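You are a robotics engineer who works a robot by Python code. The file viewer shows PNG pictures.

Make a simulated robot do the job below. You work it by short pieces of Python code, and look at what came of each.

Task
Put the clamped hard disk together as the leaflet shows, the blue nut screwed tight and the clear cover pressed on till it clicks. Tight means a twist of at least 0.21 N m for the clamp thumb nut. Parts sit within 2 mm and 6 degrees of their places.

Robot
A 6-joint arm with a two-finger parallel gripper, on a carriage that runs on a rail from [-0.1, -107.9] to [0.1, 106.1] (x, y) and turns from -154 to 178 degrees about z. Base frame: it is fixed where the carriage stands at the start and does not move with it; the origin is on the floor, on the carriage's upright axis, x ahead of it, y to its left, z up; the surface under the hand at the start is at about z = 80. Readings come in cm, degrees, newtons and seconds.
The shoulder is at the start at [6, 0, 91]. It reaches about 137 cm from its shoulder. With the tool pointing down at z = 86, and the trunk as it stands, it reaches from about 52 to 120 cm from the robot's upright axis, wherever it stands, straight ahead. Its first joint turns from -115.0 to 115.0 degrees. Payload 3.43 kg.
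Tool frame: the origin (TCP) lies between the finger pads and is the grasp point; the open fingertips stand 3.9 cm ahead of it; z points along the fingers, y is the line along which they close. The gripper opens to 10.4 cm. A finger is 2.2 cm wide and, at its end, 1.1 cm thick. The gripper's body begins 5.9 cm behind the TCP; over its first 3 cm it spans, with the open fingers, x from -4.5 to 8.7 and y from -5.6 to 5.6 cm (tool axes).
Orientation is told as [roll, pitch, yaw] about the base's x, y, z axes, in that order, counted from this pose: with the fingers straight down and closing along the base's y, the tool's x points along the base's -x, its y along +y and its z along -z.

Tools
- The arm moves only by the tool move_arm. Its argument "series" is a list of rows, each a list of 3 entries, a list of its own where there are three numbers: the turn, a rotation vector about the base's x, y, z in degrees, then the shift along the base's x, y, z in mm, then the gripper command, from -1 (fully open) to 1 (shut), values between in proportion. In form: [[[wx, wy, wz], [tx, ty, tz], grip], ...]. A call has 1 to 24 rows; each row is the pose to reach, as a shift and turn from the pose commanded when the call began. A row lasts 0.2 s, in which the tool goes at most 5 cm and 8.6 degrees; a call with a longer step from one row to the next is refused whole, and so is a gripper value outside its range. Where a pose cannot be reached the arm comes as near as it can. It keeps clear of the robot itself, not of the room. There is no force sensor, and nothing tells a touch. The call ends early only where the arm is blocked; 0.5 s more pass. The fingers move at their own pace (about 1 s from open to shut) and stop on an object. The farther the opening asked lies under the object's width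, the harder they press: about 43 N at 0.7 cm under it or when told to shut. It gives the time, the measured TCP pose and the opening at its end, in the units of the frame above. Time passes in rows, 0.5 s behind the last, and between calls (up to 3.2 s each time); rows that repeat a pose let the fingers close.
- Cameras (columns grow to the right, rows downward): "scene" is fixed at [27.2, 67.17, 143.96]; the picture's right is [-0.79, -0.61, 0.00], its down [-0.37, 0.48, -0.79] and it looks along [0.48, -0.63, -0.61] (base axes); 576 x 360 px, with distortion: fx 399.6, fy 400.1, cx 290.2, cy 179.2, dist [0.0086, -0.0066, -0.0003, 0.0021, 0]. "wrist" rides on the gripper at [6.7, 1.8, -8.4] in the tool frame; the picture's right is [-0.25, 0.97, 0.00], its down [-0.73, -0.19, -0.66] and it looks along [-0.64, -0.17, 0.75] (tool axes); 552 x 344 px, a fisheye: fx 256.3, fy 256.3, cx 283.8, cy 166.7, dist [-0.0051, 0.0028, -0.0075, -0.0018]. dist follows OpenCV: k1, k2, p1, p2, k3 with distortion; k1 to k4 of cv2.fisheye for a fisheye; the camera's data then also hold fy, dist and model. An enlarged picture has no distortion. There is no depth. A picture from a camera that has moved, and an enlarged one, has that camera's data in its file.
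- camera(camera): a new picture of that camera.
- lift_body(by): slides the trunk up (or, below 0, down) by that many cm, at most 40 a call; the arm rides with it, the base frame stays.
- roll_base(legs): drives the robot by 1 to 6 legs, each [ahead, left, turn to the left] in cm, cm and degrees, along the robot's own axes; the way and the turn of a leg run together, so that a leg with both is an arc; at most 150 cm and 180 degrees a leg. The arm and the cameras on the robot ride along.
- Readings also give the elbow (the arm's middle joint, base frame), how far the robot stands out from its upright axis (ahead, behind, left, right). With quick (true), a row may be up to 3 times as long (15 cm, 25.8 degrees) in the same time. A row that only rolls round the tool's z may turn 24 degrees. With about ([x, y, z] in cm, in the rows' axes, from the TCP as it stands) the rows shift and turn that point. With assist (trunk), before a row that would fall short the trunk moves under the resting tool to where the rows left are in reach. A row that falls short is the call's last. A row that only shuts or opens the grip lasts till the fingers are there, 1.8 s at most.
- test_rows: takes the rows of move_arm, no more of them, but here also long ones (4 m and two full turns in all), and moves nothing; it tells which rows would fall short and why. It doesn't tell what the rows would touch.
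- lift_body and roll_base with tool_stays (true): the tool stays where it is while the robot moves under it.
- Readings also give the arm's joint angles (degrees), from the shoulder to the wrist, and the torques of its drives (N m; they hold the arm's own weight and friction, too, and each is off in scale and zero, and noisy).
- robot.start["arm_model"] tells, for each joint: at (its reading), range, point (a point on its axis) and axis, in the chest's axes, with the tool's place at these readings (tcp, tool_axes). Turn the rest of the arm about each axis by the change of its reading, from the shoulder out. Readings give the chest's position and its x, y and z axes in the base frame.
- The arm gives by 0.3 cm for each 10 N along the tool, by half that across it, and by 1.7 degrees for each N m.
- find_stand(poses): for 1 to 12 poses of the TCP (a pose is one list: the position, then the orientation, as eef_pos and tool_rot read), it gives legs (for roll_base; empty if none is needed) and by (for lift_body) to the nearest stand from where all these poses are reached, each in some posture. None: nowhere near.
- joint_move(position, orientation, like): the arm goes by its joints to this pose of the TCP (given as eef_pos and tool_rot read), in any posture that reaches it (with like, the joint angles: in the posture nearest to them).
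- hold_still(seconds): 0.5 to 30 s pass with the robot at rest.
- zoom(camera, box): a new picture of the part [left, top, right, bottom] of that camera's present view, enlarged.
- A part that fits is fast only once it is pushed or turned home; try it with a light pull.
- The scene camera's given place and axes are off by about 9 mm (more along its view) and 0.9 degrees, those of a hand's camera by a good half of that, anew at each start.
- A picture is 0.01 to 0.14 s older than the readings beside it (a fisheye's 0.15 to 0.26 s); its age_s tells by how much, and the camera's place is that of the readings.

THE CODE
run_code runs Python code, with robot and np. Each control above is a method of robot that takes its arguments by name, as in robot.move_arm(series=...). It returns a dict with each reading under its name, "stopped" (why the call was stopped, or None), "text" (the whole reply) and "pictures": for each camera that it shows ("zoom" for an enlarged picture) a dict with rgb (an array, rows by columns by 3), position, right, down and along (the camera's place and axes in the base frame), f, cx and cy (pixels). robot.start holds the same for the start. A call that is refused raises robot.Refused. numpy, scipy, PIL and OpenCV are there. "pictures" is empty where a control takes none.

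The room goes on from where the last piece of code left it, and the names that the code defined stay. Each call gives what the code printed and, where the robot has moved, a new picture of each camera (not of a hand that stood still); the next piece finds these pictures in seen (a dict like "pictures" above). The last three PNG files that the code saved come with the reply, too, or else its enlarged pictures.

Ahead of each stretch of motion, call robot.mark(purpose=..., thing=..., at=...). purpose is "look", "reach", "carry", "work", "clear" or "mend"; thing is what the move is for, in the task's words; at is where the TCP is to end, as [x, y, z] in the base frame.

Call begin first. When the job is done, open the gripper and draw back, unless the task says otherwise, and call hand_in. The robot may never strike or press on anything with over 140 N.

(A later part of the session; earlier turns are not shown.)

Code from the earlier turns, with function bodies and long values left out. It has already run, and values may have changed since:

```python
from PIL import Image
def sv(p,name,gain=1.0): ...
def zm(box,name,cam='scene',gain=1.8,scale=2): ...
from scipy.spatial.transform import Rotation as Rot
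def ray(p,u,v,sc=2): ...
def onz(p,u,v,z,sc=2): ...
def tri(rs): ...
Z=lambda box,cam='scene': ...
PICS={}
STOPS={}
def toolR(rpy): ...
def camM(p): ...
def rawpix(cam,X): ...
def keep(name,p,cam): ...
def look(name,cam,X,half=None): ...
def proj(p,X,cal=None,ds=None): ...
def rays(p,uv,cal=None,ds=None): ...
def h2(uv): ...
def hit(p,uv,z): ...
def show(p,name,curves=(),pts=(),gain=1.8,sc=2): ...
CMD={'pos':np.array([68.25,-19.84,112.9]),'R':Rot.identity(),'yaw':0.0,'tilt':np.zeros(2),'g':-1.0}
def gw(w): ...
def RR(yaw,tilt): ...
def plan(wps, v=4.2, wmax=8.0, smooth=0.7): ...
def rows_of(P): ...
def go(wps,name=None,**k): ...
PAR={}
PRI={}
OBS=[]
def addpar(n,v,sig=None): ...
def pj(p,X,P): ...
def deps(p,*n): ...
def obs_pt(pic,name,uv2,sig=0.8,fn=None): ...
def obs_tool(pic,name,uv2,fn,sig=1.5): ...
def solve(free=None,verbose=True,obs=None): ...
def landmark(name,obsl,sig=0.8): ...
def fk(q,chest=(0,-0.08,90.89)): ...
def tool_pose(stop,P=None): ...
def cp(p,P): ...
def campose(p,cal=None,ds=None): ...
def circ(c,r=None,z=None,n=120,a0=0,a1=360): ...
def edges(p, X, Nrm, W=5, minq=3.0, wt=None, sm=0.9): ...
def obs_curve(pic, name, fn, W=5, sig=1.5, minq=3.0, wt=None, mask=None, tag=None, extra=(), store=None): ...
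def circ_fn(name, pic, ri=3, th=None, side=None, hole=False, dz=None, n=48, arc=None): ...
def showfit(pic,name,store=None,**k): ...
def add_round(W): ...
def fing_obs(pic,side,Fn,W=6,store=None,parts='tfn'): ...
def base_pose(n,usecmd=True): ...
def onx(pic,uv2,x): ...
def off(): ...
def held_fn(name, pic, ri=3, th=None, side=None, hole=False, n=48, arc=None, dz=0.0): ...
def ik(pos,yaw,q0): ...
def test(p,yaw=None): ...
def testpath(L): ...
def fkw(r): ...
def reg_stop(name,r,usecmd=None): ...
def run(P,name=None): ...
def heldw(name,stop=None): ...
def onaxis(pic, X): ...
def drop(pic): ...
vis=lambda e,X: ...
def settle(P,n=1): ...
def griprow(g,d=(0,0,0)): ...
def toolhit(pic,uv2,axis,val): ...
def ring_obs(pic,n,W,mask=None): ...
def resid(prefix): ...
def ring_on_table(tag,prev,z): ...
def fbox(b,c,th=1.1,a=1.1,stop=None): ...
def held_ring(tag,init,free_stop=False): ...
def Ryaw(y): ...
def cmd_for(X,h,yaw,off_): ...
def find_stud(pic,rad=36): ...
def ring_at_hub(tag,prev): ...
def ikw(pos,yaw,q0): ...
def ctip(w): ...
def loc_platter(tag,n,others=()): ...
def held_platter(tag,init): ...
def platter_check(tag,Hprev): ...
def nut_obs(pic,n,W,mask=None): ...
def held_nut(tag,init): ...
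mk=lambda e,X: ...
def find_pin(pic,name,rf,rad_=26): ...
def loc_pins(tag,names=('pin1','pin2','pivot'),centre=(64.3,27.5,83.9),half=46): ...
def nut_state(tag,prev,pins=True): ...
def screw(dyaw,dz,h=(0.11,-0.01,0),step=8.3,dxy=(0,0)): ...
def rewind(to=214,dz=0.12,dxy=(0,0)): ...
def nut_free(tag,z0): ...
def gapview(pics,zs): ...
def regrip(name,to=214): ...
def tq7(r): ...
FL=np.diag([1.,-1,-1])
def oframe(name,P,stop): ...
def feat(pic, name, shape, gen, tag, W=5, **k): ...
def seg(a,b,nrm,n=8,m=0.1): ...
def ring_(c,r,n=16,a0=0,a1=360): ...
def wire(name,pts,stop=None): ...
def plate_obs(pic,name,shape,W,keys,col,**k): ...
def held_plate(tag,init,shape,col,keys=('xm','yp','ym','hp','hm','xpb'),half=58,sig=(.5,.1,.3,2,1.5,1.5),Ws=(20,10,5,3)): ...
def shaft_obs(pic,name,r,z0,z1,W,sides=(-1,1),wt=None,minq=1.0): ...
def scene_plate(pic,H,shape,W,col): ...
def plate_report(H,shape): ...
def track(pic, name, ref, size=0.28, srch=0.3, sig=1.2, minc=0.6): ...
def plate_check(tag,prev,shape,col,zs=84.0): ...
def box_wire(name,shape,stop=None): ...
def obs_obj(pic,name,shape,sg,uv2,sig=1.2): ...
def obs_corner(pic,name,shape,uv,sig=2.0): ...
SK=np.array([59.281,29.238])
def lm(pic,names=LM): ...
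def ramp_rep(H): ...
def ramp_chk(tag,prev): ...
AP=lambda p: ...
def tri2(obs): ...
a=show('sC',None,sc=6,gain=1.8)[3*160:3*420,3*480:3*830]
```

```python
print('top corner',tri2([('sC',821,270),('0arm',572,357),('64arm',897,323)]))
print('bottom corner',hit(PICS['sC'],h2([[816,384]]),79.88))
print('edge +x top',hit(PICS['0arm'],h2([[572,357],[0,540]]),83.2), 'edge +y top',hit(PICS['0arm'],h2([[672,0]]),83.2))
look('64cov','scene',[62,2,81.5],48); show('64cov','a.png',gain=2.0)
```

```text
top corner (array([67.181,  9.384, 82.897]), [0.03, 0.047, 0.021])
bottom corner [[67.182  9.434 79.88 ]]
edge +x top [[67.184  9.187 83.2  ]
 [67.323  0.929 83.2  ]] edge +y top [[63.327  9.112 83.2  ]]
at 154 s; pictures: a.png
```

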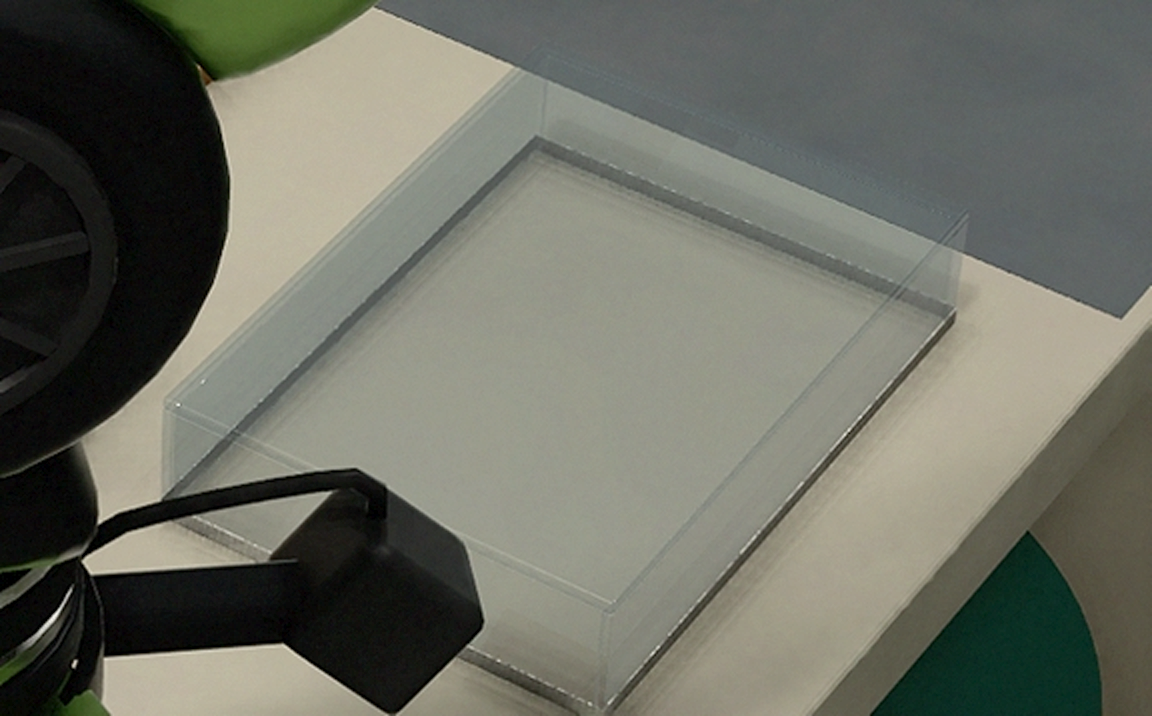

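```python
robot.mark(purpose='clear',thing='orange ramp',at=[59.1,28.7,88.0])
P=np.vstack([griprow(CMD['g'],(0.02,0.03,-0.2)),griprow(gw(1.5),(0.02,0.03,-0.1)),griprow(gw(1.5),(0.02,0.03,0.1))])
r=run(P,'s65')
look('65p','wrist',[59.28,29.24,82.6],46); look('65z','scene',[59.3,29.2,82.8],24)
a=show('65p',None,gain=2.5,sc=1);b=show('65z',None,gain=3,sc=1); b=np.pad(b,((0,a.shape[0]-b.shape[0]),(0,0),(0,0))); Image.fromarray(np.hstack([a,b])).save('a.png')
AH=np.array([70.552,8.742,81.376]); YA=63.2
if r['ok']:
    hov=cmd_for(AH+[0,0,0.7],[-0.5,0,ctip(2.4)],YA,np.array([0,0.05,0])); print(hov)
    robot.mark(purpose='reach',thing='actuator arm',at=[float(x) for x in hov-[0,0,1.3]])
    P=plan([dict(d=[0,0,1.6],v=1.5),dict(d=[0.8,-1.4,1.6],g=gw(2.0),v=2.5),dict(p=hov+[-0.3,0.8,2.8],yaw=YA,g=gw(2.4)),dict(p=hov+[0,0,1.2],v=2),dict(p=hov,v=1.2)])
    print(np.round(P[:,:4],2))
    r=run(settle(P),'s66')
    look('66p','wrist',AH,50); look('66z','scene',AH+[0.3,1,0],24); look('66r','scene',[59.3,29.2,82.8],20)
    a=show('66p',None,gain=2.2,sc=1,pts=AP('66p'));b=show('66z',None,gain=2.2,sc=1,pts=AP('66z')); b=np.pad(b,((0,a.shape[0]-b.shape[0]),(0,0),(0,0))); Image.fromarray(np.hstack([a,b])).save('b.png')
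    addpar('rampS',[SK[0],SK[1],81.82+1.761,65.4,0,0]); show('66r','c.png',curves=box_wire('rampS','Sramp'),gain=2.2)
```

```text
read-cmd: eef [-0.217  0.054 -0.146] cam [-0.068 -0.073 -0.076] fk [-0.092  0.123  0.04 ] rpy [-0.216 -0.052 65.697]
s65 rows 3 t 155.5 cmd [59.137 28.736 85.436] 65.4 w 1.52 tq [1.88, -63.93, 0.91, -10.08, -0.06, -0.42, 0.19] q [-17.3, 40.5, 0.0, 101.9, -0.3, 37.5, -17.7]
[70.327  8.246 84.704]
[[59.14 28.73 85.78 65.4 ]
 [59.27 28.51 86.82 65.4 ]
 [59.9  27.38 88.   65.34]
 [61.29 24.88 88.43 65.1 ]
 [63.08 21.64 88.28 64.71]
 [64.91 18.31 88.08 64.31]
 [66.75 14.99 87.87 63.92]
 [68.53 11.74 87.63 63.53]
 [69.82  9.33 87.   63.27]
 [70.27  8.4  85.87 63.2 ]
 [70.33  8.25 84.98 63.2 ]
 [70.33  8.25 84.7  63.2 ]]
   read-cmd: eef [-0.017 -0.006 -0.194] cam [ 0.081  0.082 -0.179] fk [-0.022  0.064  0.093] rpy [-0.297 -0.237 63.457]
s66 rows 13 t 158.6 cmd [70.327  8.246 84.704] 63.2 w 2.39 tq [2.28, -59.52, 1.26, -8.88, -0.09, -0.54, 0.21] q [-0.3, 38.5, 0.0, 108.3, -0.2, 32.8, -32.5]
at 159 s; pictures: scene, wrist, a.png, b.png, c.png
```

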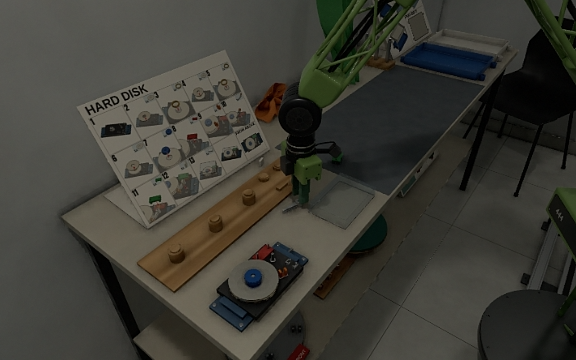

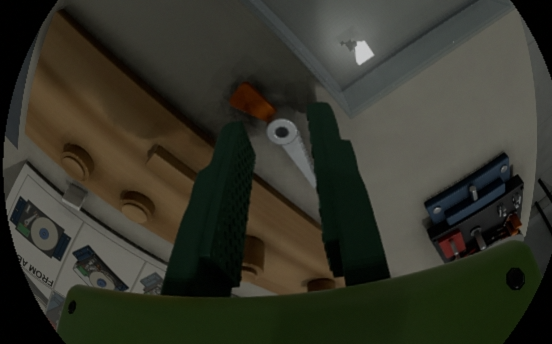

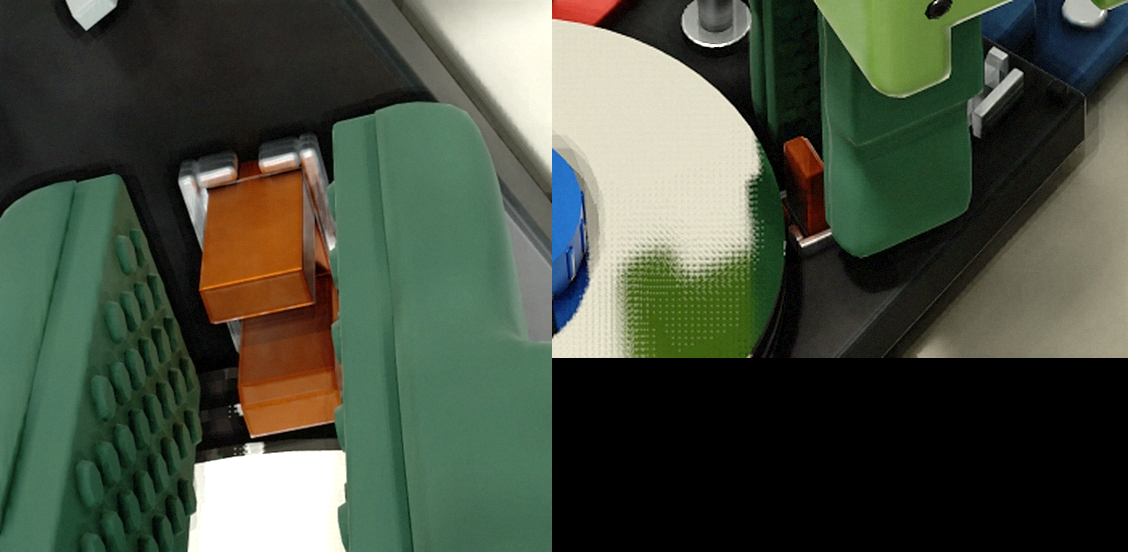

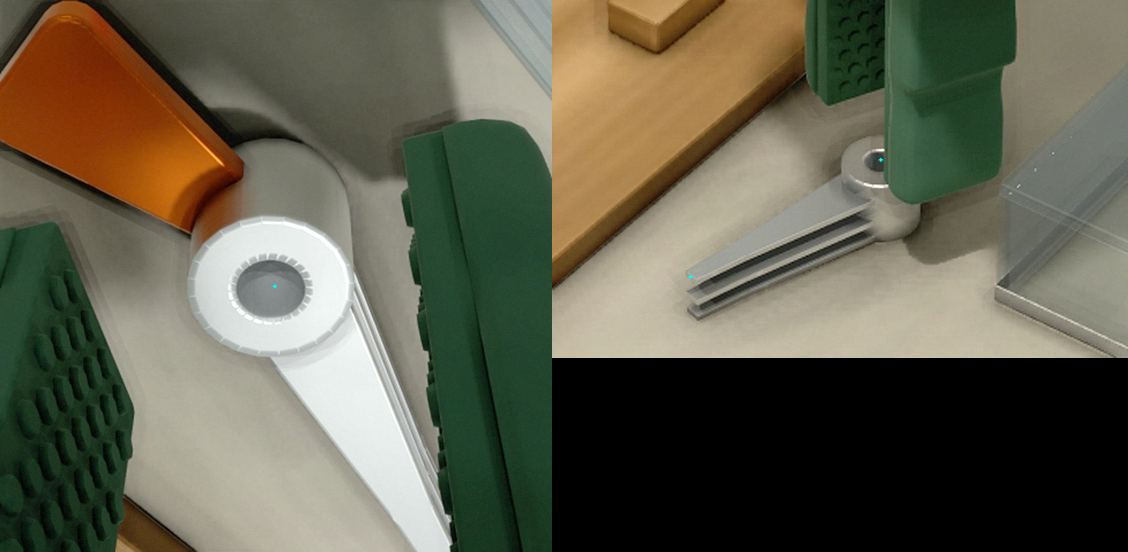

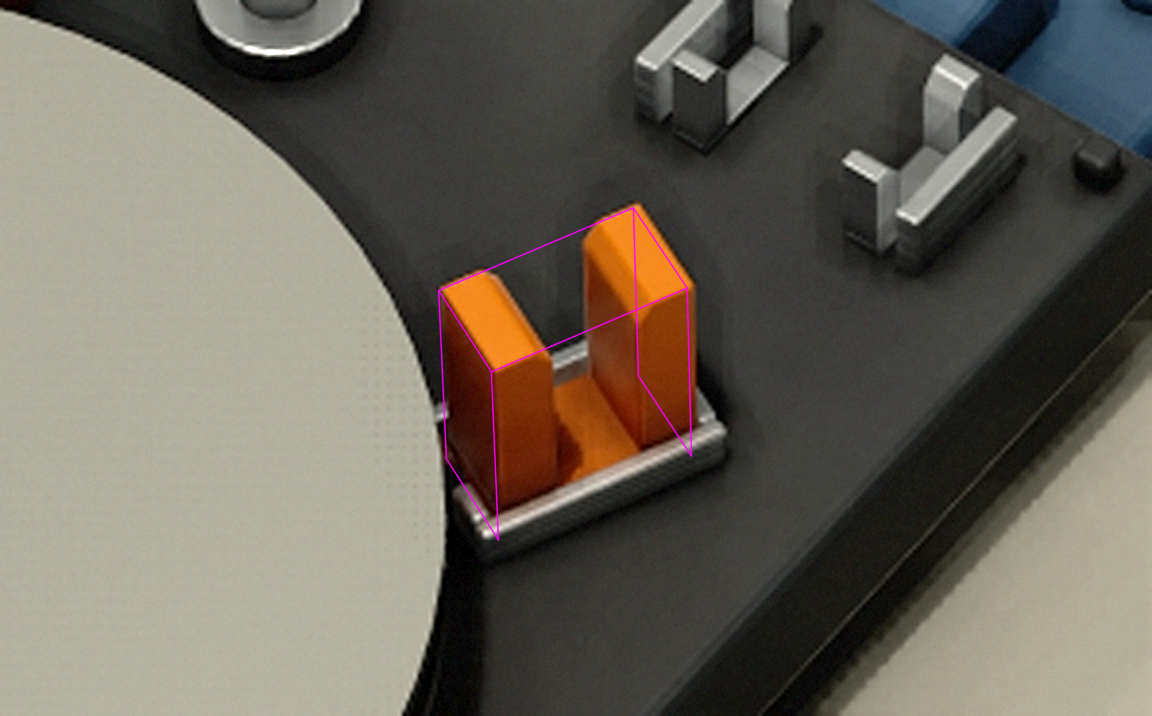

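```python
look('66w','wrist',AH+[0.3,0.3,-0.3],80)
addpar('arm',[*AH,75.2,0,0],[.1,.1,.05,2,.5,.5])
addpar('Sarm',[0.8,0.33,1.5,0.44,4.85,0.185,0.54,0.72],[.05,.05,.03,.05,.1,.03,.03,.1])
def arm_wire(name,stop=None):
    s=PAR['Sarm']; c=lambda r,z:ring_([0,0,z],r,33,0,371.25)[0]
    bl=lambda z:[[0.58,s[6],z],[s[4],s[5],z],[s[4],-s[5],z],[0.58,-s[6],z]]
    a=np.radians(203.5); e=np.array([np.cos(a),np.sin(a),0]); f=np.array([-e[1],e[0],0]); z=np.array([0,0,-s[7]])
    co=[0.7*e+0.4*f+z,2.95*e+0.75*f+z,2.95*e-0.75*f+z,0.7*e-0.4*f+z]
    return [wire(name,x,stop) for x in (c(s[0],-0.04),c(s[1],-0.04),c(s[0],-s[2]),bl(-s[3]),bl(-s[2]),co)]
show('66w','a.png',curves=arm_wire('arm'),gain=2.0)
show('66z','b.png',curves=arm_wire('arm'),gain=2.0)
show('66p','c.png',curves=arm_wire('arm'),gain=1.6)
```

```text
at 159 s; pictures: a.png, b.png, c.png
```

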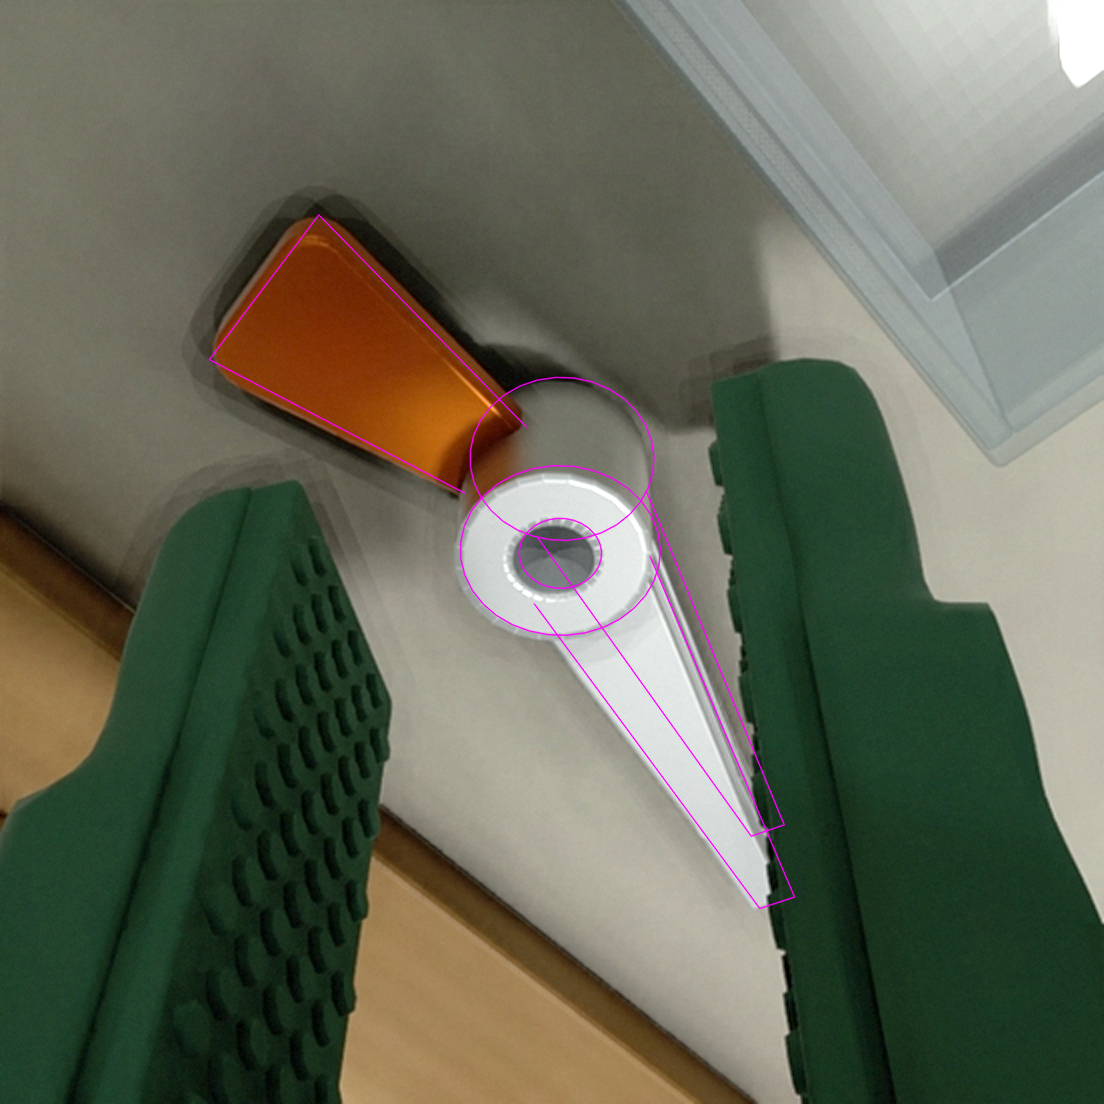

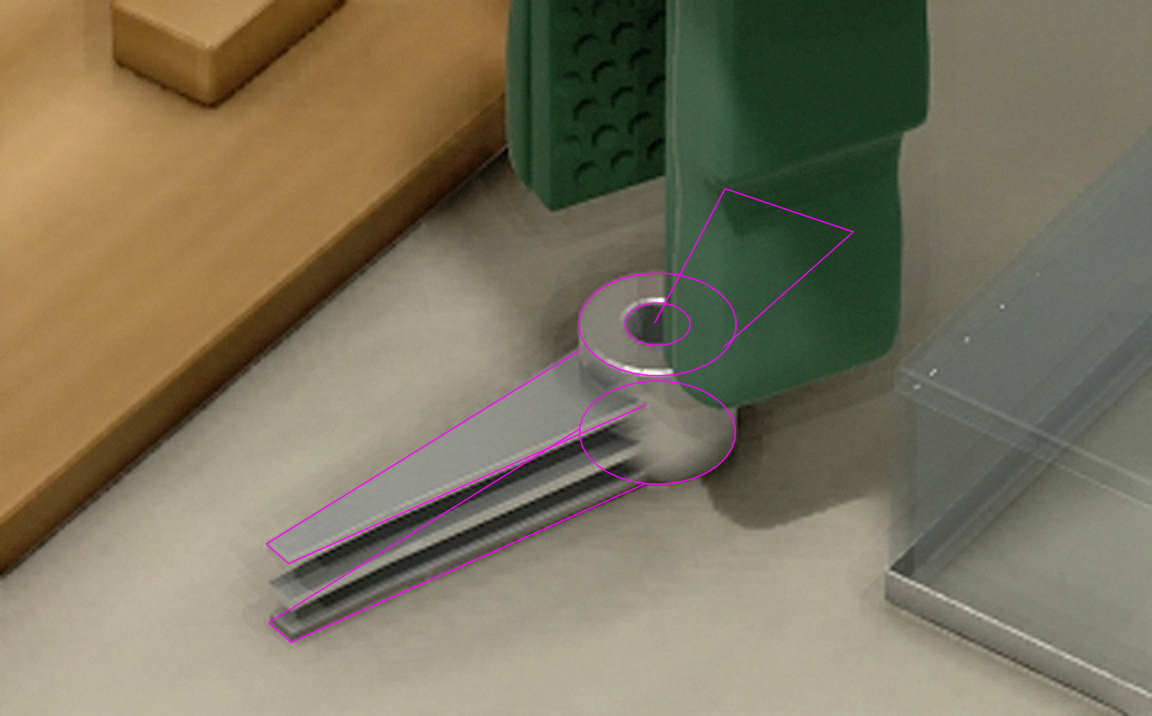

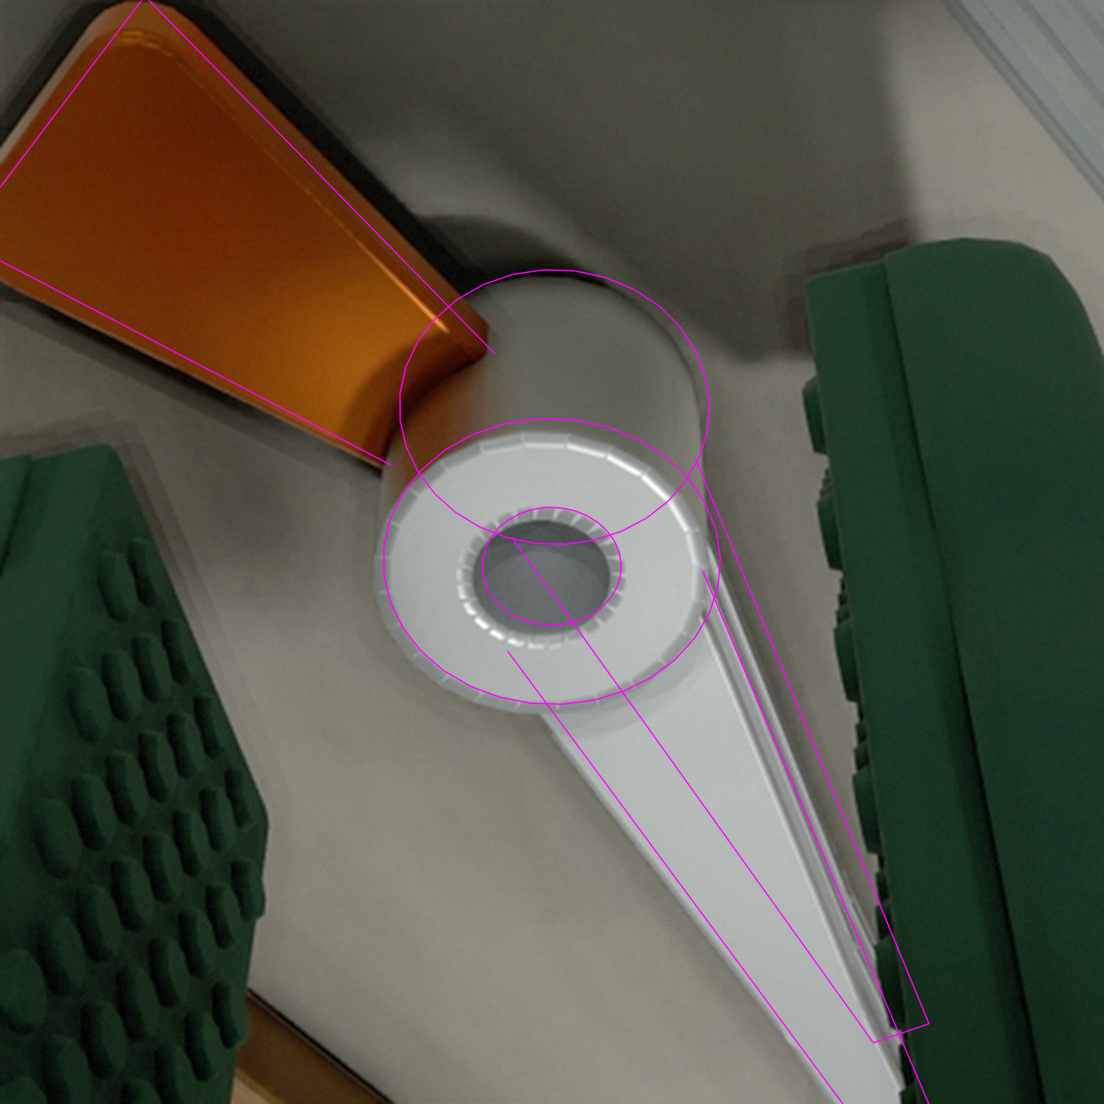

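```python
PRI['Ds66']=(np.zeros(6),np.array([.1]*3+[.12]*3))
PAR['armc']=AH.copy()
obs_pt('66p','armc',(542,576),1.5); obs_pt('66w','armc',(554,559),1.5)
PAR['armt2']=wire('arm',[[4.85,-0.185,-0.44]])[0]; obs_pt('66w','armt2',(753,909),2)
solve(free=['Ds66']); print(off())
R,t=tool_pose('s66'); print('hub in tool',R.T@(AH-t))
tgt=cmd_for([AH[0],AH[1],80.75],[-0.5,0,ctip(2.4)],YA,off()+[0,0,0.03]); print(tgt,tgt-CMD['pos'])
robot.mark(purpose='reach',thing='actuator arm',at=[float(x) for x in tgt])
r=run(settle(plan([dict(p=tgt,n=2)],smooth=0)),'s67')
look('67p','wrist',AH,50); look('67z','scene',AH+[0.3,1,0],24)
show('67p','a.png',curves=arm_wire('arm'),gain=1.6); show('67z','b.png',curves=arm_wire('arm'),gain=2)
```

```text
Ds66 [-0.052  0.008  0.004  0.006  0.004  0.01 ] +- [0.034 0.038 0.072 0.118 0.12  0.117]
rms 0.19 bad []
[-0.038  0.055 -0.082]
hub in tool [-0.499 -0.022  3.248]
[70.364  8.241 83.43 ] [ 0.038 -0.005 -1.274]
   read-cmd: eef [-0.304 -0.031 -0.24 ] cam [-0.159 -0.113 -0.133] fk [-0.104  0.061  0.103] rpy [-0.279 -0.208 63.438]
s67 rows 3 t 159.3 cmd [70.364  8.241 83.43 ] 63.2 w 2.39 tq [2.26, -62.62, 1.43, -9.53, -0.06, -0.53, 0.17] q [-0.3, 39.3, 0.0, 108.7, -0.2, 31.6, -32.5]
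at 159 s; pictures: scene, wrist, a.png, b.png
```

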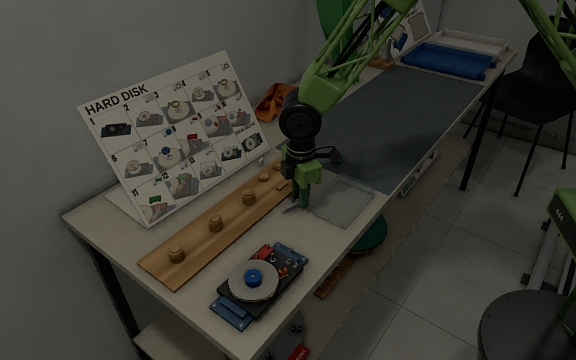

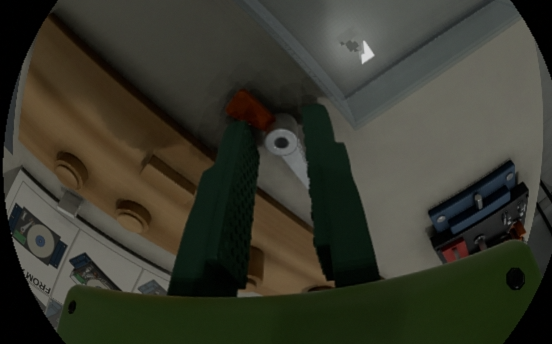

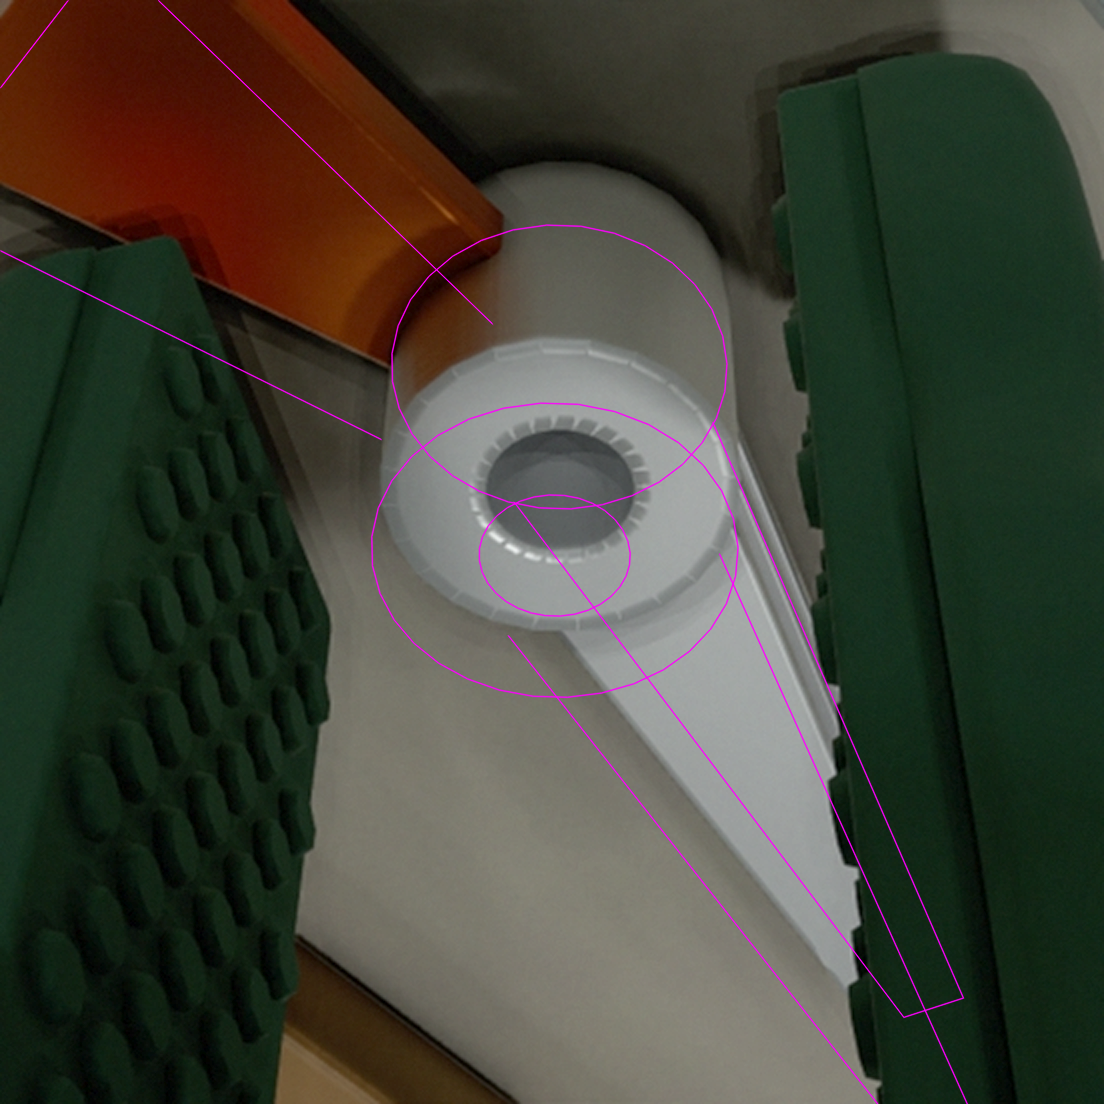

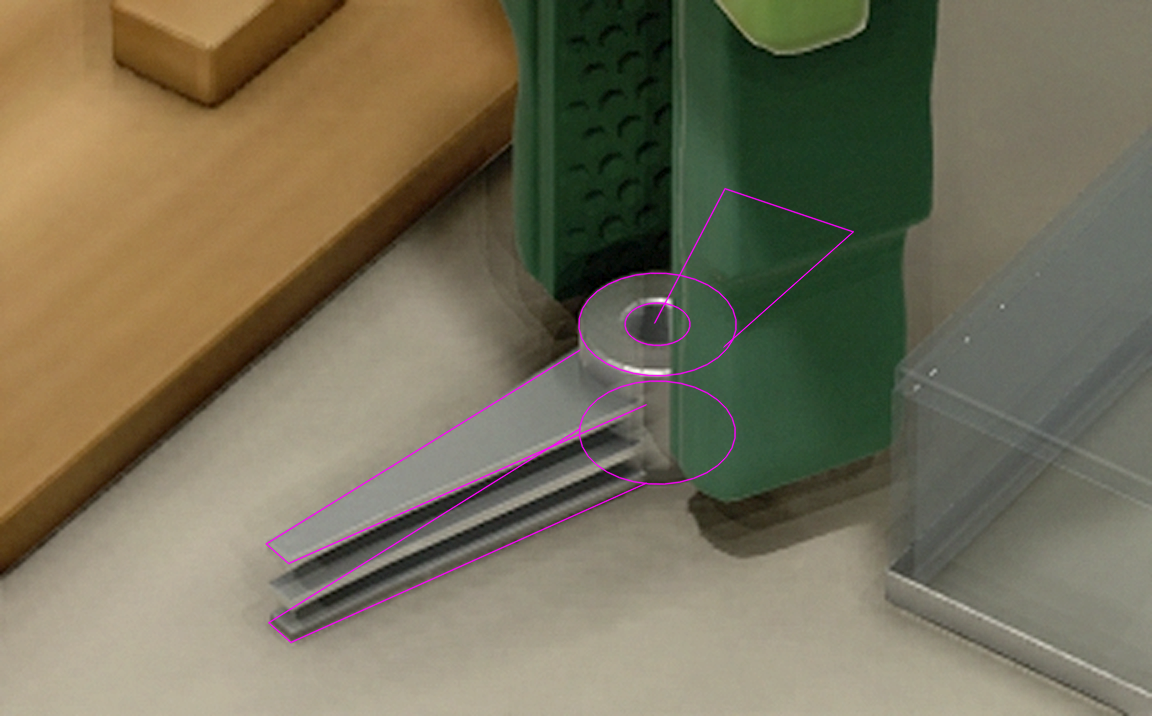

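```python
look('67p2','wrist',AH,50); print(PICS['67p2'].get('age_s'),PICS['67p'].get('age_s'),PICS['67p2']['position'],PICS['67p']['position'])
print(np.abs(PICS['67p2']['rgb'].astype(int)-PICS['67p']['rgb']).mean())
a=show('67p2',None,curves=arm_wire('arm'),gain=1.6,sc=1); b=show('67p',None,curves=arm_wire('arm'),gain=1.6,sc=1); Image.fromarray(np.hstack([a,b])).save('a.png')
print(STOPS['s67']['t'],STOPS['s66']['t'], STOPS['s67']['rot'],STOPS['s66']['rot'])
```

```text
0.187 0.187 [65.57  3.04 91.73] [65.57  3.04 91.73]
5.362748766015543
[70.175  8.214 83.346] [70.341  8.292 84.617] [-0.2 -0.2 63.5] [-0.3 -0.2 63.5]
at 159 s; pictures: a.png
```

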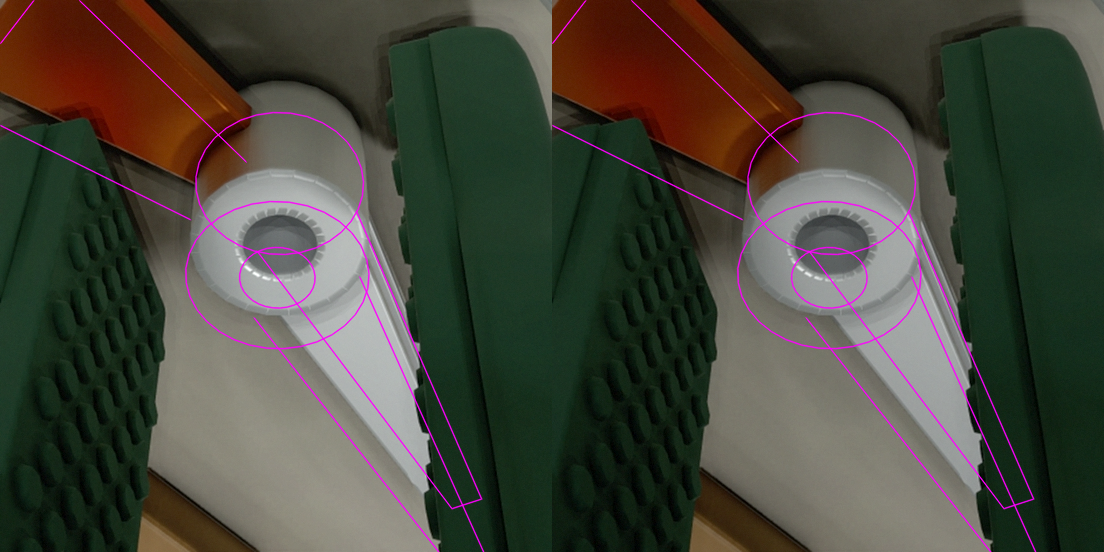

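```python
R,t=tool_pose('s67'); c,d=rays(PICS['67p'],h2([561,487])); c=R.T@(c-t); d=R.T@d[0]
for z in (2.0,2.3): print(c+d*(z-c[2])/d[2])
def finger_wire(stop,w=None):
    R,t=tool_pose(stop); w=STOPS[stop]['w'] if w is None else w; z=ctip(w); out=[]
    for s in (1,-1):
        out.append(t+np.array([[1.1,s*w/2,z-2],[1.1,s*w/2,z],[-1.1,s*w/2,z],[-1.1,s*w/2,z-2],[-1.1,s*(w/2+1.1),z-2],[-1.1,s*(w/2+1.1),z],[1.1,s*(w/2+1.1),z],[1.1,s*(w/2+1.1),z-2]])@R.T)
    return out
a=show('66z',None,curves=finger_wire('s66'),gain=2.2)[0:600,450:1000]; b=show('67z',None,curves=finger_wire('s67'),gain=2.2)[0:600,450:1000]; Image.fromarray(np.hstack([a,b])).save('a.png')
```

```text
[-0.277  0.034  2.   ]
[-0.481 -0.022  2.3  ]
at 159 s; pictures: a.png
```

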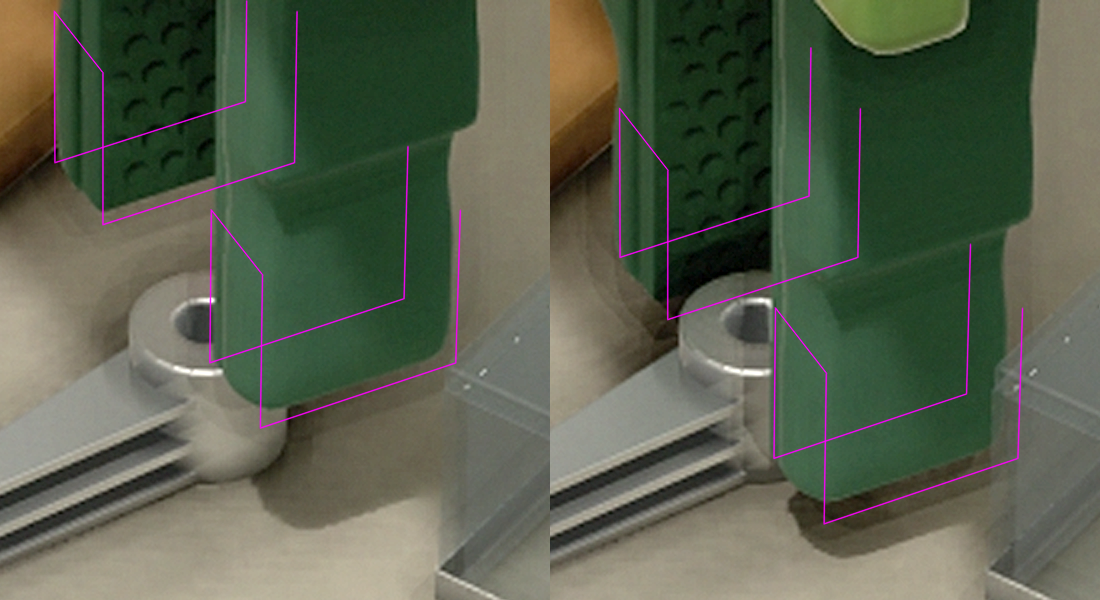

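```python
robot.mark(purpose='reach',thing='actuator arm',at=[float(x) for x in CMD['pos']-[0,0,0.15]])
P=np.vstack([griprow(gw(1.7),(0,0,-0.08)),griprow(gw(1.0),(0,0,-0.15)),griprow(gw(1.0),(0,0,-0.15)),griprow(gw(1.0),(0,0,-0.15))])
r=run(P,'s68')
look('68p','wrist',AH,50); look('68z','scene',AH+[0.3,1,0],24); look('68w','wrist',AH+[0.3,0.3,-0.3],80)
show('68p','a.png',curves=arm_wire('arm'),gain=1.6); show('68z','b.png',curves=arm_wire('arm')+finger_wire('s68'),gain=2);show('68w','c.png',curves=arm_wire('arm'),gain=1.8)
```

```text
read-cmd: eef [-0.154 -0.031 -0.11 ] cam [-0.126 -0.028 -0.03 ] fk [-0.17   0.023  0.079] rpy [-0.299 -0.246 63.48 ]
s68 rows 4 t 160.7 cmd [70.364  8.241 83.28 ] 63.2 w 1.55 tq [1.41, -61.07, 1.72, -9.44, -0.13, -0.55, 0.18] q [-0.3, 39.4, 0.0, 108.8, -0.2, 31.5, -32.5]
at 161 s; pictures: scene, wrist, a.png, b.png, c.png
```

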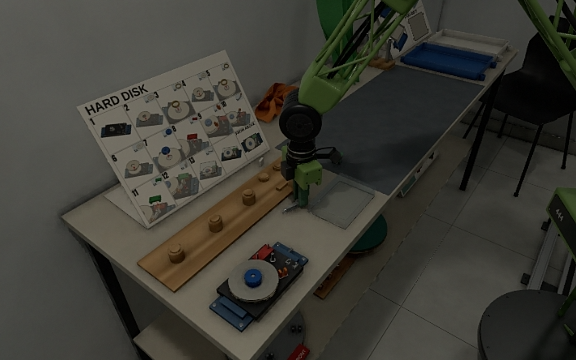

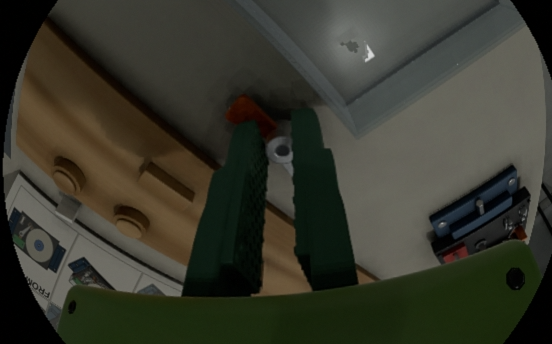

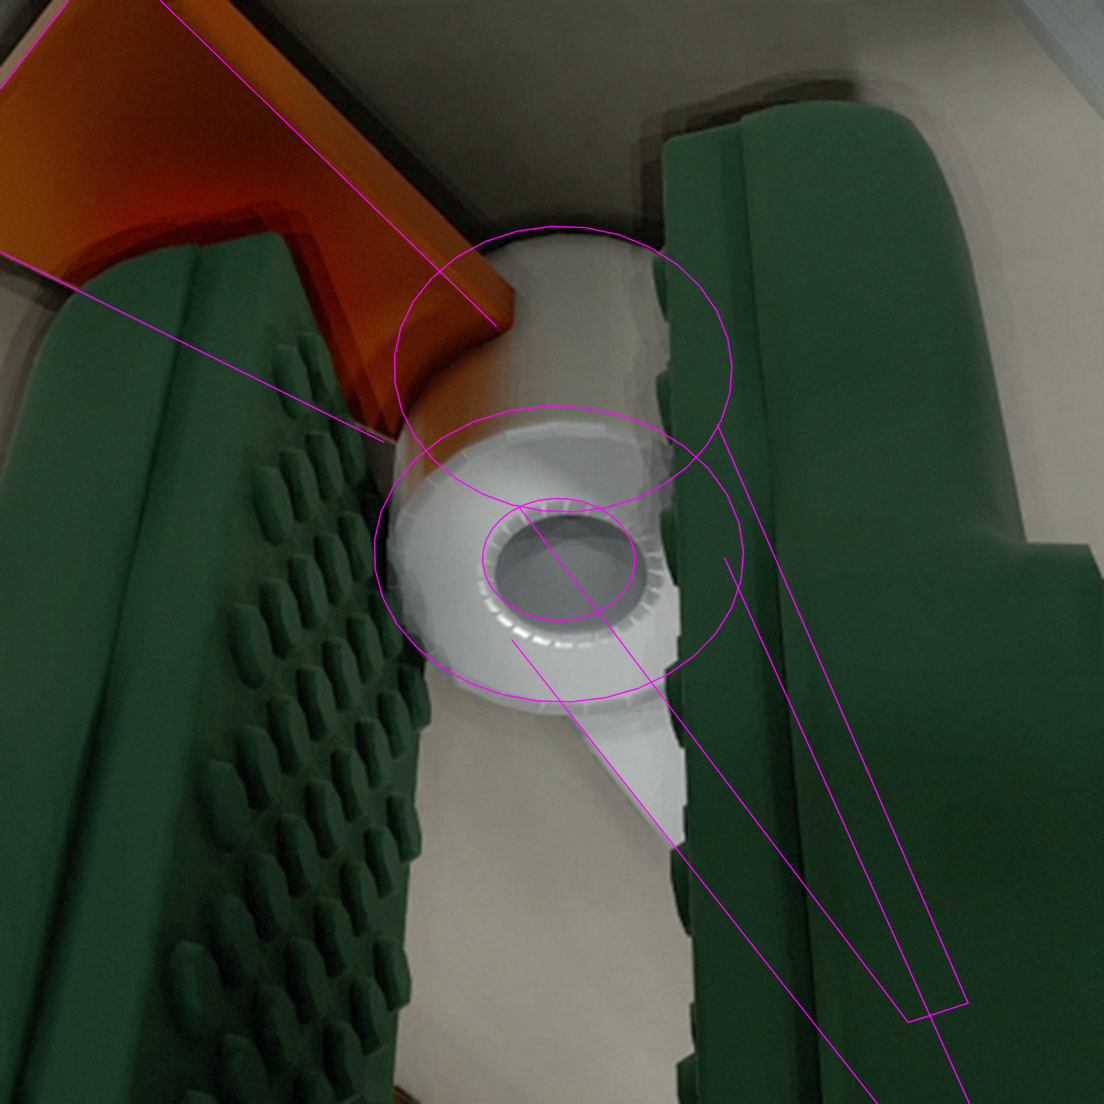

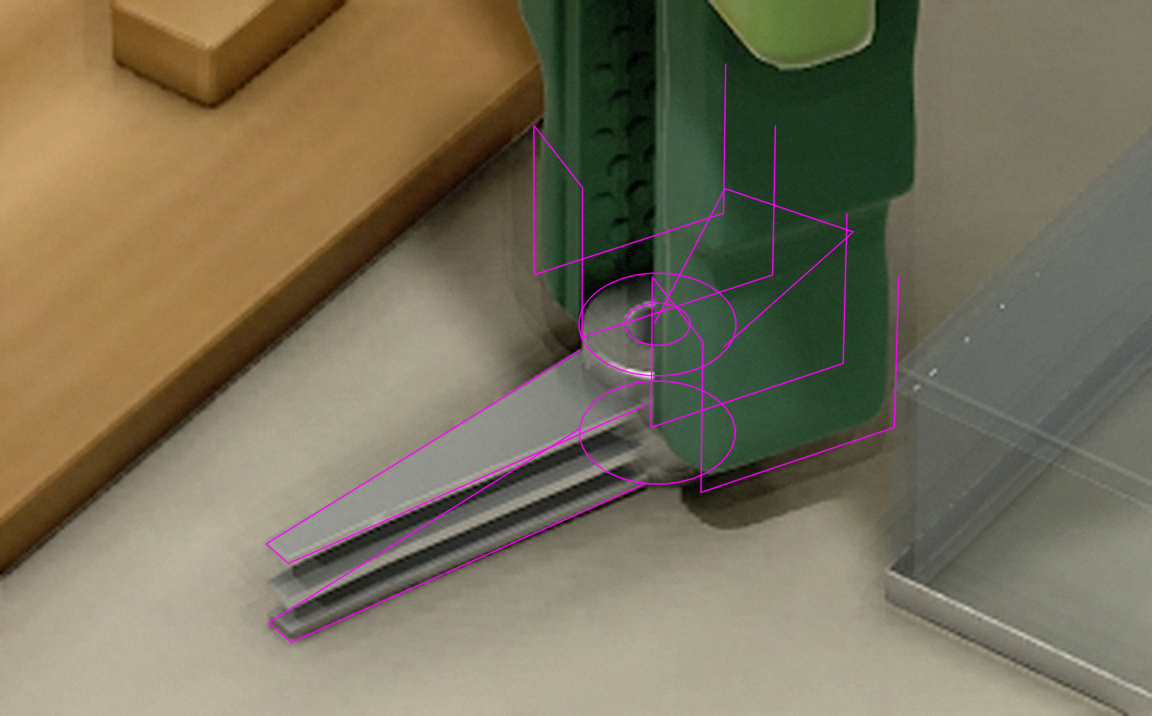

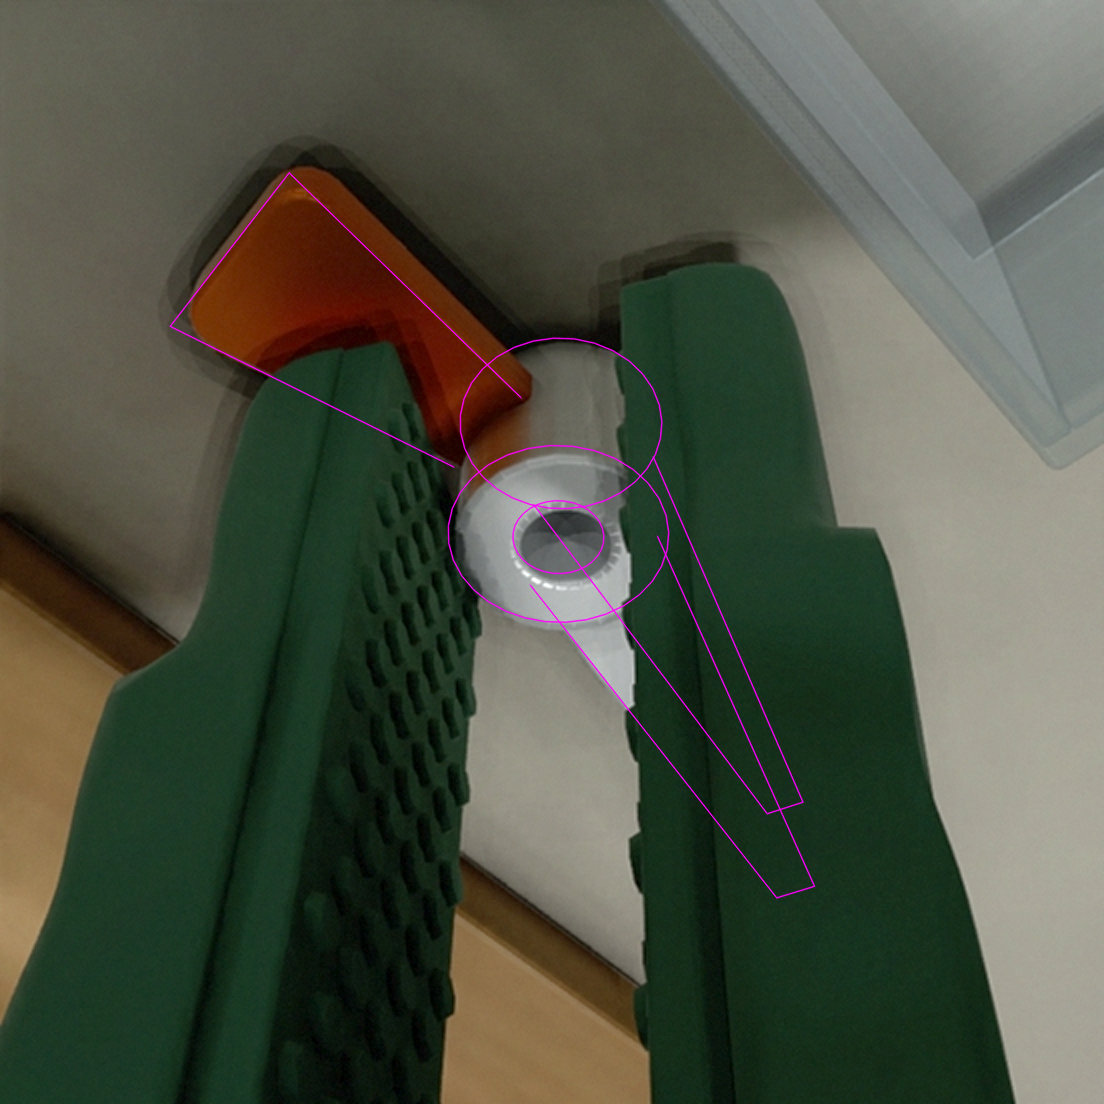

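```python
PRI['Ds68']=(np.zeros(6),np.array([.1]*3+[.12]*3))
obs_pt('68p','armc',(570,573),2.5)
PAR['Sarm'][0]=0.79
solve(free=['Ds68'])
R,t=tool_pose('s68'); hh=R.T@(AH+[0.0,0.0,0]-t); print(hh, off())
ty=np.degrees(Rot.from_matrix(R@FL).as_euler('xyz')); print(ty)
addpar('H68',[*hh,75.3-ty[2],-ty[0]*0,0],[.06,.03,.06,.7,.6,.6])
def obs_loc(pic,name,loc,uv2,sig=1.5):
    p=PICS[pic]; uv=h2(uv2); stop=p['stop']; ex=(['D'+stop] if name[0]=='H' and p['cam']!='wrist' else []); loc=np.array(loc,float)
    def f(P):
        R,t=oframe(name,P,stop); return (pj(p,t+R@loc,P)[0]-uv)/sig
    OBS[:]=[o for o in OBS if o['tag']!=(pic,name+str(loc))]
    OBS.append(dict(tag=(pic,name+str(loc)),dep=deps(p,name,*ex),f=f,sig=sig))
obs_loc('68p','H68',[0,0,-0.03],(570,573),1.5)
obs_loc('68z','H68',[4.85,-0.185,-0.44],(267,545),1.2); obs_loc('68z','H68',[4.85,0.185,-0.44],(289,562),1.2); obs_loc('68z','H68',[4.85,0.185,-1.5],(292,643),1.2)
solve(free=['H68','Ds68'])
PIV=PAR['pivot'][:3].copy(); BD=155.6
YP=BD-PAR['H68'][3]-0.25
tgt=cmd_for(PIV+[0,0,0.4+1.5],PAR['H68'],YP+0.25,np.array([-0.05,0.05,0])); print(tgt,YP)
robot.mark(purpose='carry',thing='actuator arm',at=[float(x) for x in tgt-[0,0,2.2]])
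P=plan([dict(d=[0,0.2,2.2],v=1.8),dict(d=[-0.6,2.0,2.8],yaw=YA+12,v=3),dict(p=tgt+[0.2,-0.6,1.2],yaw=YP-1),dict(p=tgt+[0,0,0.6],yaw=YP,v=1),dict(p=tgt,v=0.7)])
print(np.round(P[:,:4],2))
r=run(settle(P,2),'s69')
addpar('H69',PAR['H68'],[.04,.02,.04,.7,.6,.6])
look('69p','wrist',wire('H69',[[0,0,-0.3]])[0],50); look('69w','wrist',[64.5,27.5,83.3],100); look('69z','scene',[61.6,28.2,84],26)
show('69p','a.png',curves=arm_wire('H69'),pts=lm('69p'),gain=2)
show('69w','b.png',curves=arm_wire('H69'),pts=lm('69w'),gain=2)
show('69z','c.png',curves=arm_wire('H69'),pts=lm('69z'),gain=2.2)
```

```text
Ds68 [ 0.021 -0.051 -0.018 -0.003 -0.001 -0.001] +- [0.045 0.049 0.081 0.12  0.12  0.12 ]
rms 0.1 bad []
[-0.638 -0.022  1.875] [-0.129 -0.063 -0.031]
[   0.301    0.244 -116.521]
H68 [ -0.651  -0.022   1.863 192.091   0.121   0.123] +- [0.031 0.014 0.042 0.448 0.576 0.512]
Ds68 [ 0.016 -0.054 -0.015 -0.006  0.005  0.007] +- [0.029 0.029 0.047 0.119 0.12  0.119]
rms 0.3 bad []
[62.888 27.75  87.787] -36.741334469809686
[[ 70.36   8.28  83.74  63.22]
 [ 70.3    8.58  85.09  64.43]
 [ 70.05   9.48  86.83  68.97]
 [ 69.64  10.71  88.02  70.84]
 [ 69.18  11.91  88.34  65.25]
 [ 68.71  13.08  88.39  57.34]
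 [ 68.24  14.26  88.44  49.41]
 [ 67.77  15.43  88.49  41.48]
 [ 67.3   16.6   88.54  33.54]
 [ 66.83  17.78  88.59  25.61]
 [ 66.36  18.95  88.64  17.67]
 [ 65.89  20.13  88.69   9.74]
 [ 65.43  21.3   88.74   1.8 ]
 [ 64.96  22.47  88.79  -6.13]
 [ 64.49  23.65  88.84 -14.07]
 [ 64.02  24.82  88.89 -22.  ]
 [ 63.55  25.99  88.93 -29.83]
 [ 63.15  27.01  88.82 -35.52]
 [ 62.94  27.59  88.38 -36.9 ]
 [ 62.89  27.74  87.94 -36.75]
 [ 62.89  27.75  87.79 -36.74]]
   read-cmd: eef [-0.108 -0.04  -0.237] cam [-0.224 -0.065 -0.203] fk [-0.16   0.126 -0.023] rpy [ -0.222  -0.091 -36.591]
s69 rows 23 t 165.4 cmd [62.888 27.75  87.787] -36.74 w 1.55 tq [1.41, -63.85, 1.33, -11.3, -0.09, -0.59, 0.05] q [-14.9, 40.3, 0.0, 98.4, -0.1, 41.5, 82.0]
at 165 s; pictures: scene, wrist, a.png, b.png, c.png
```

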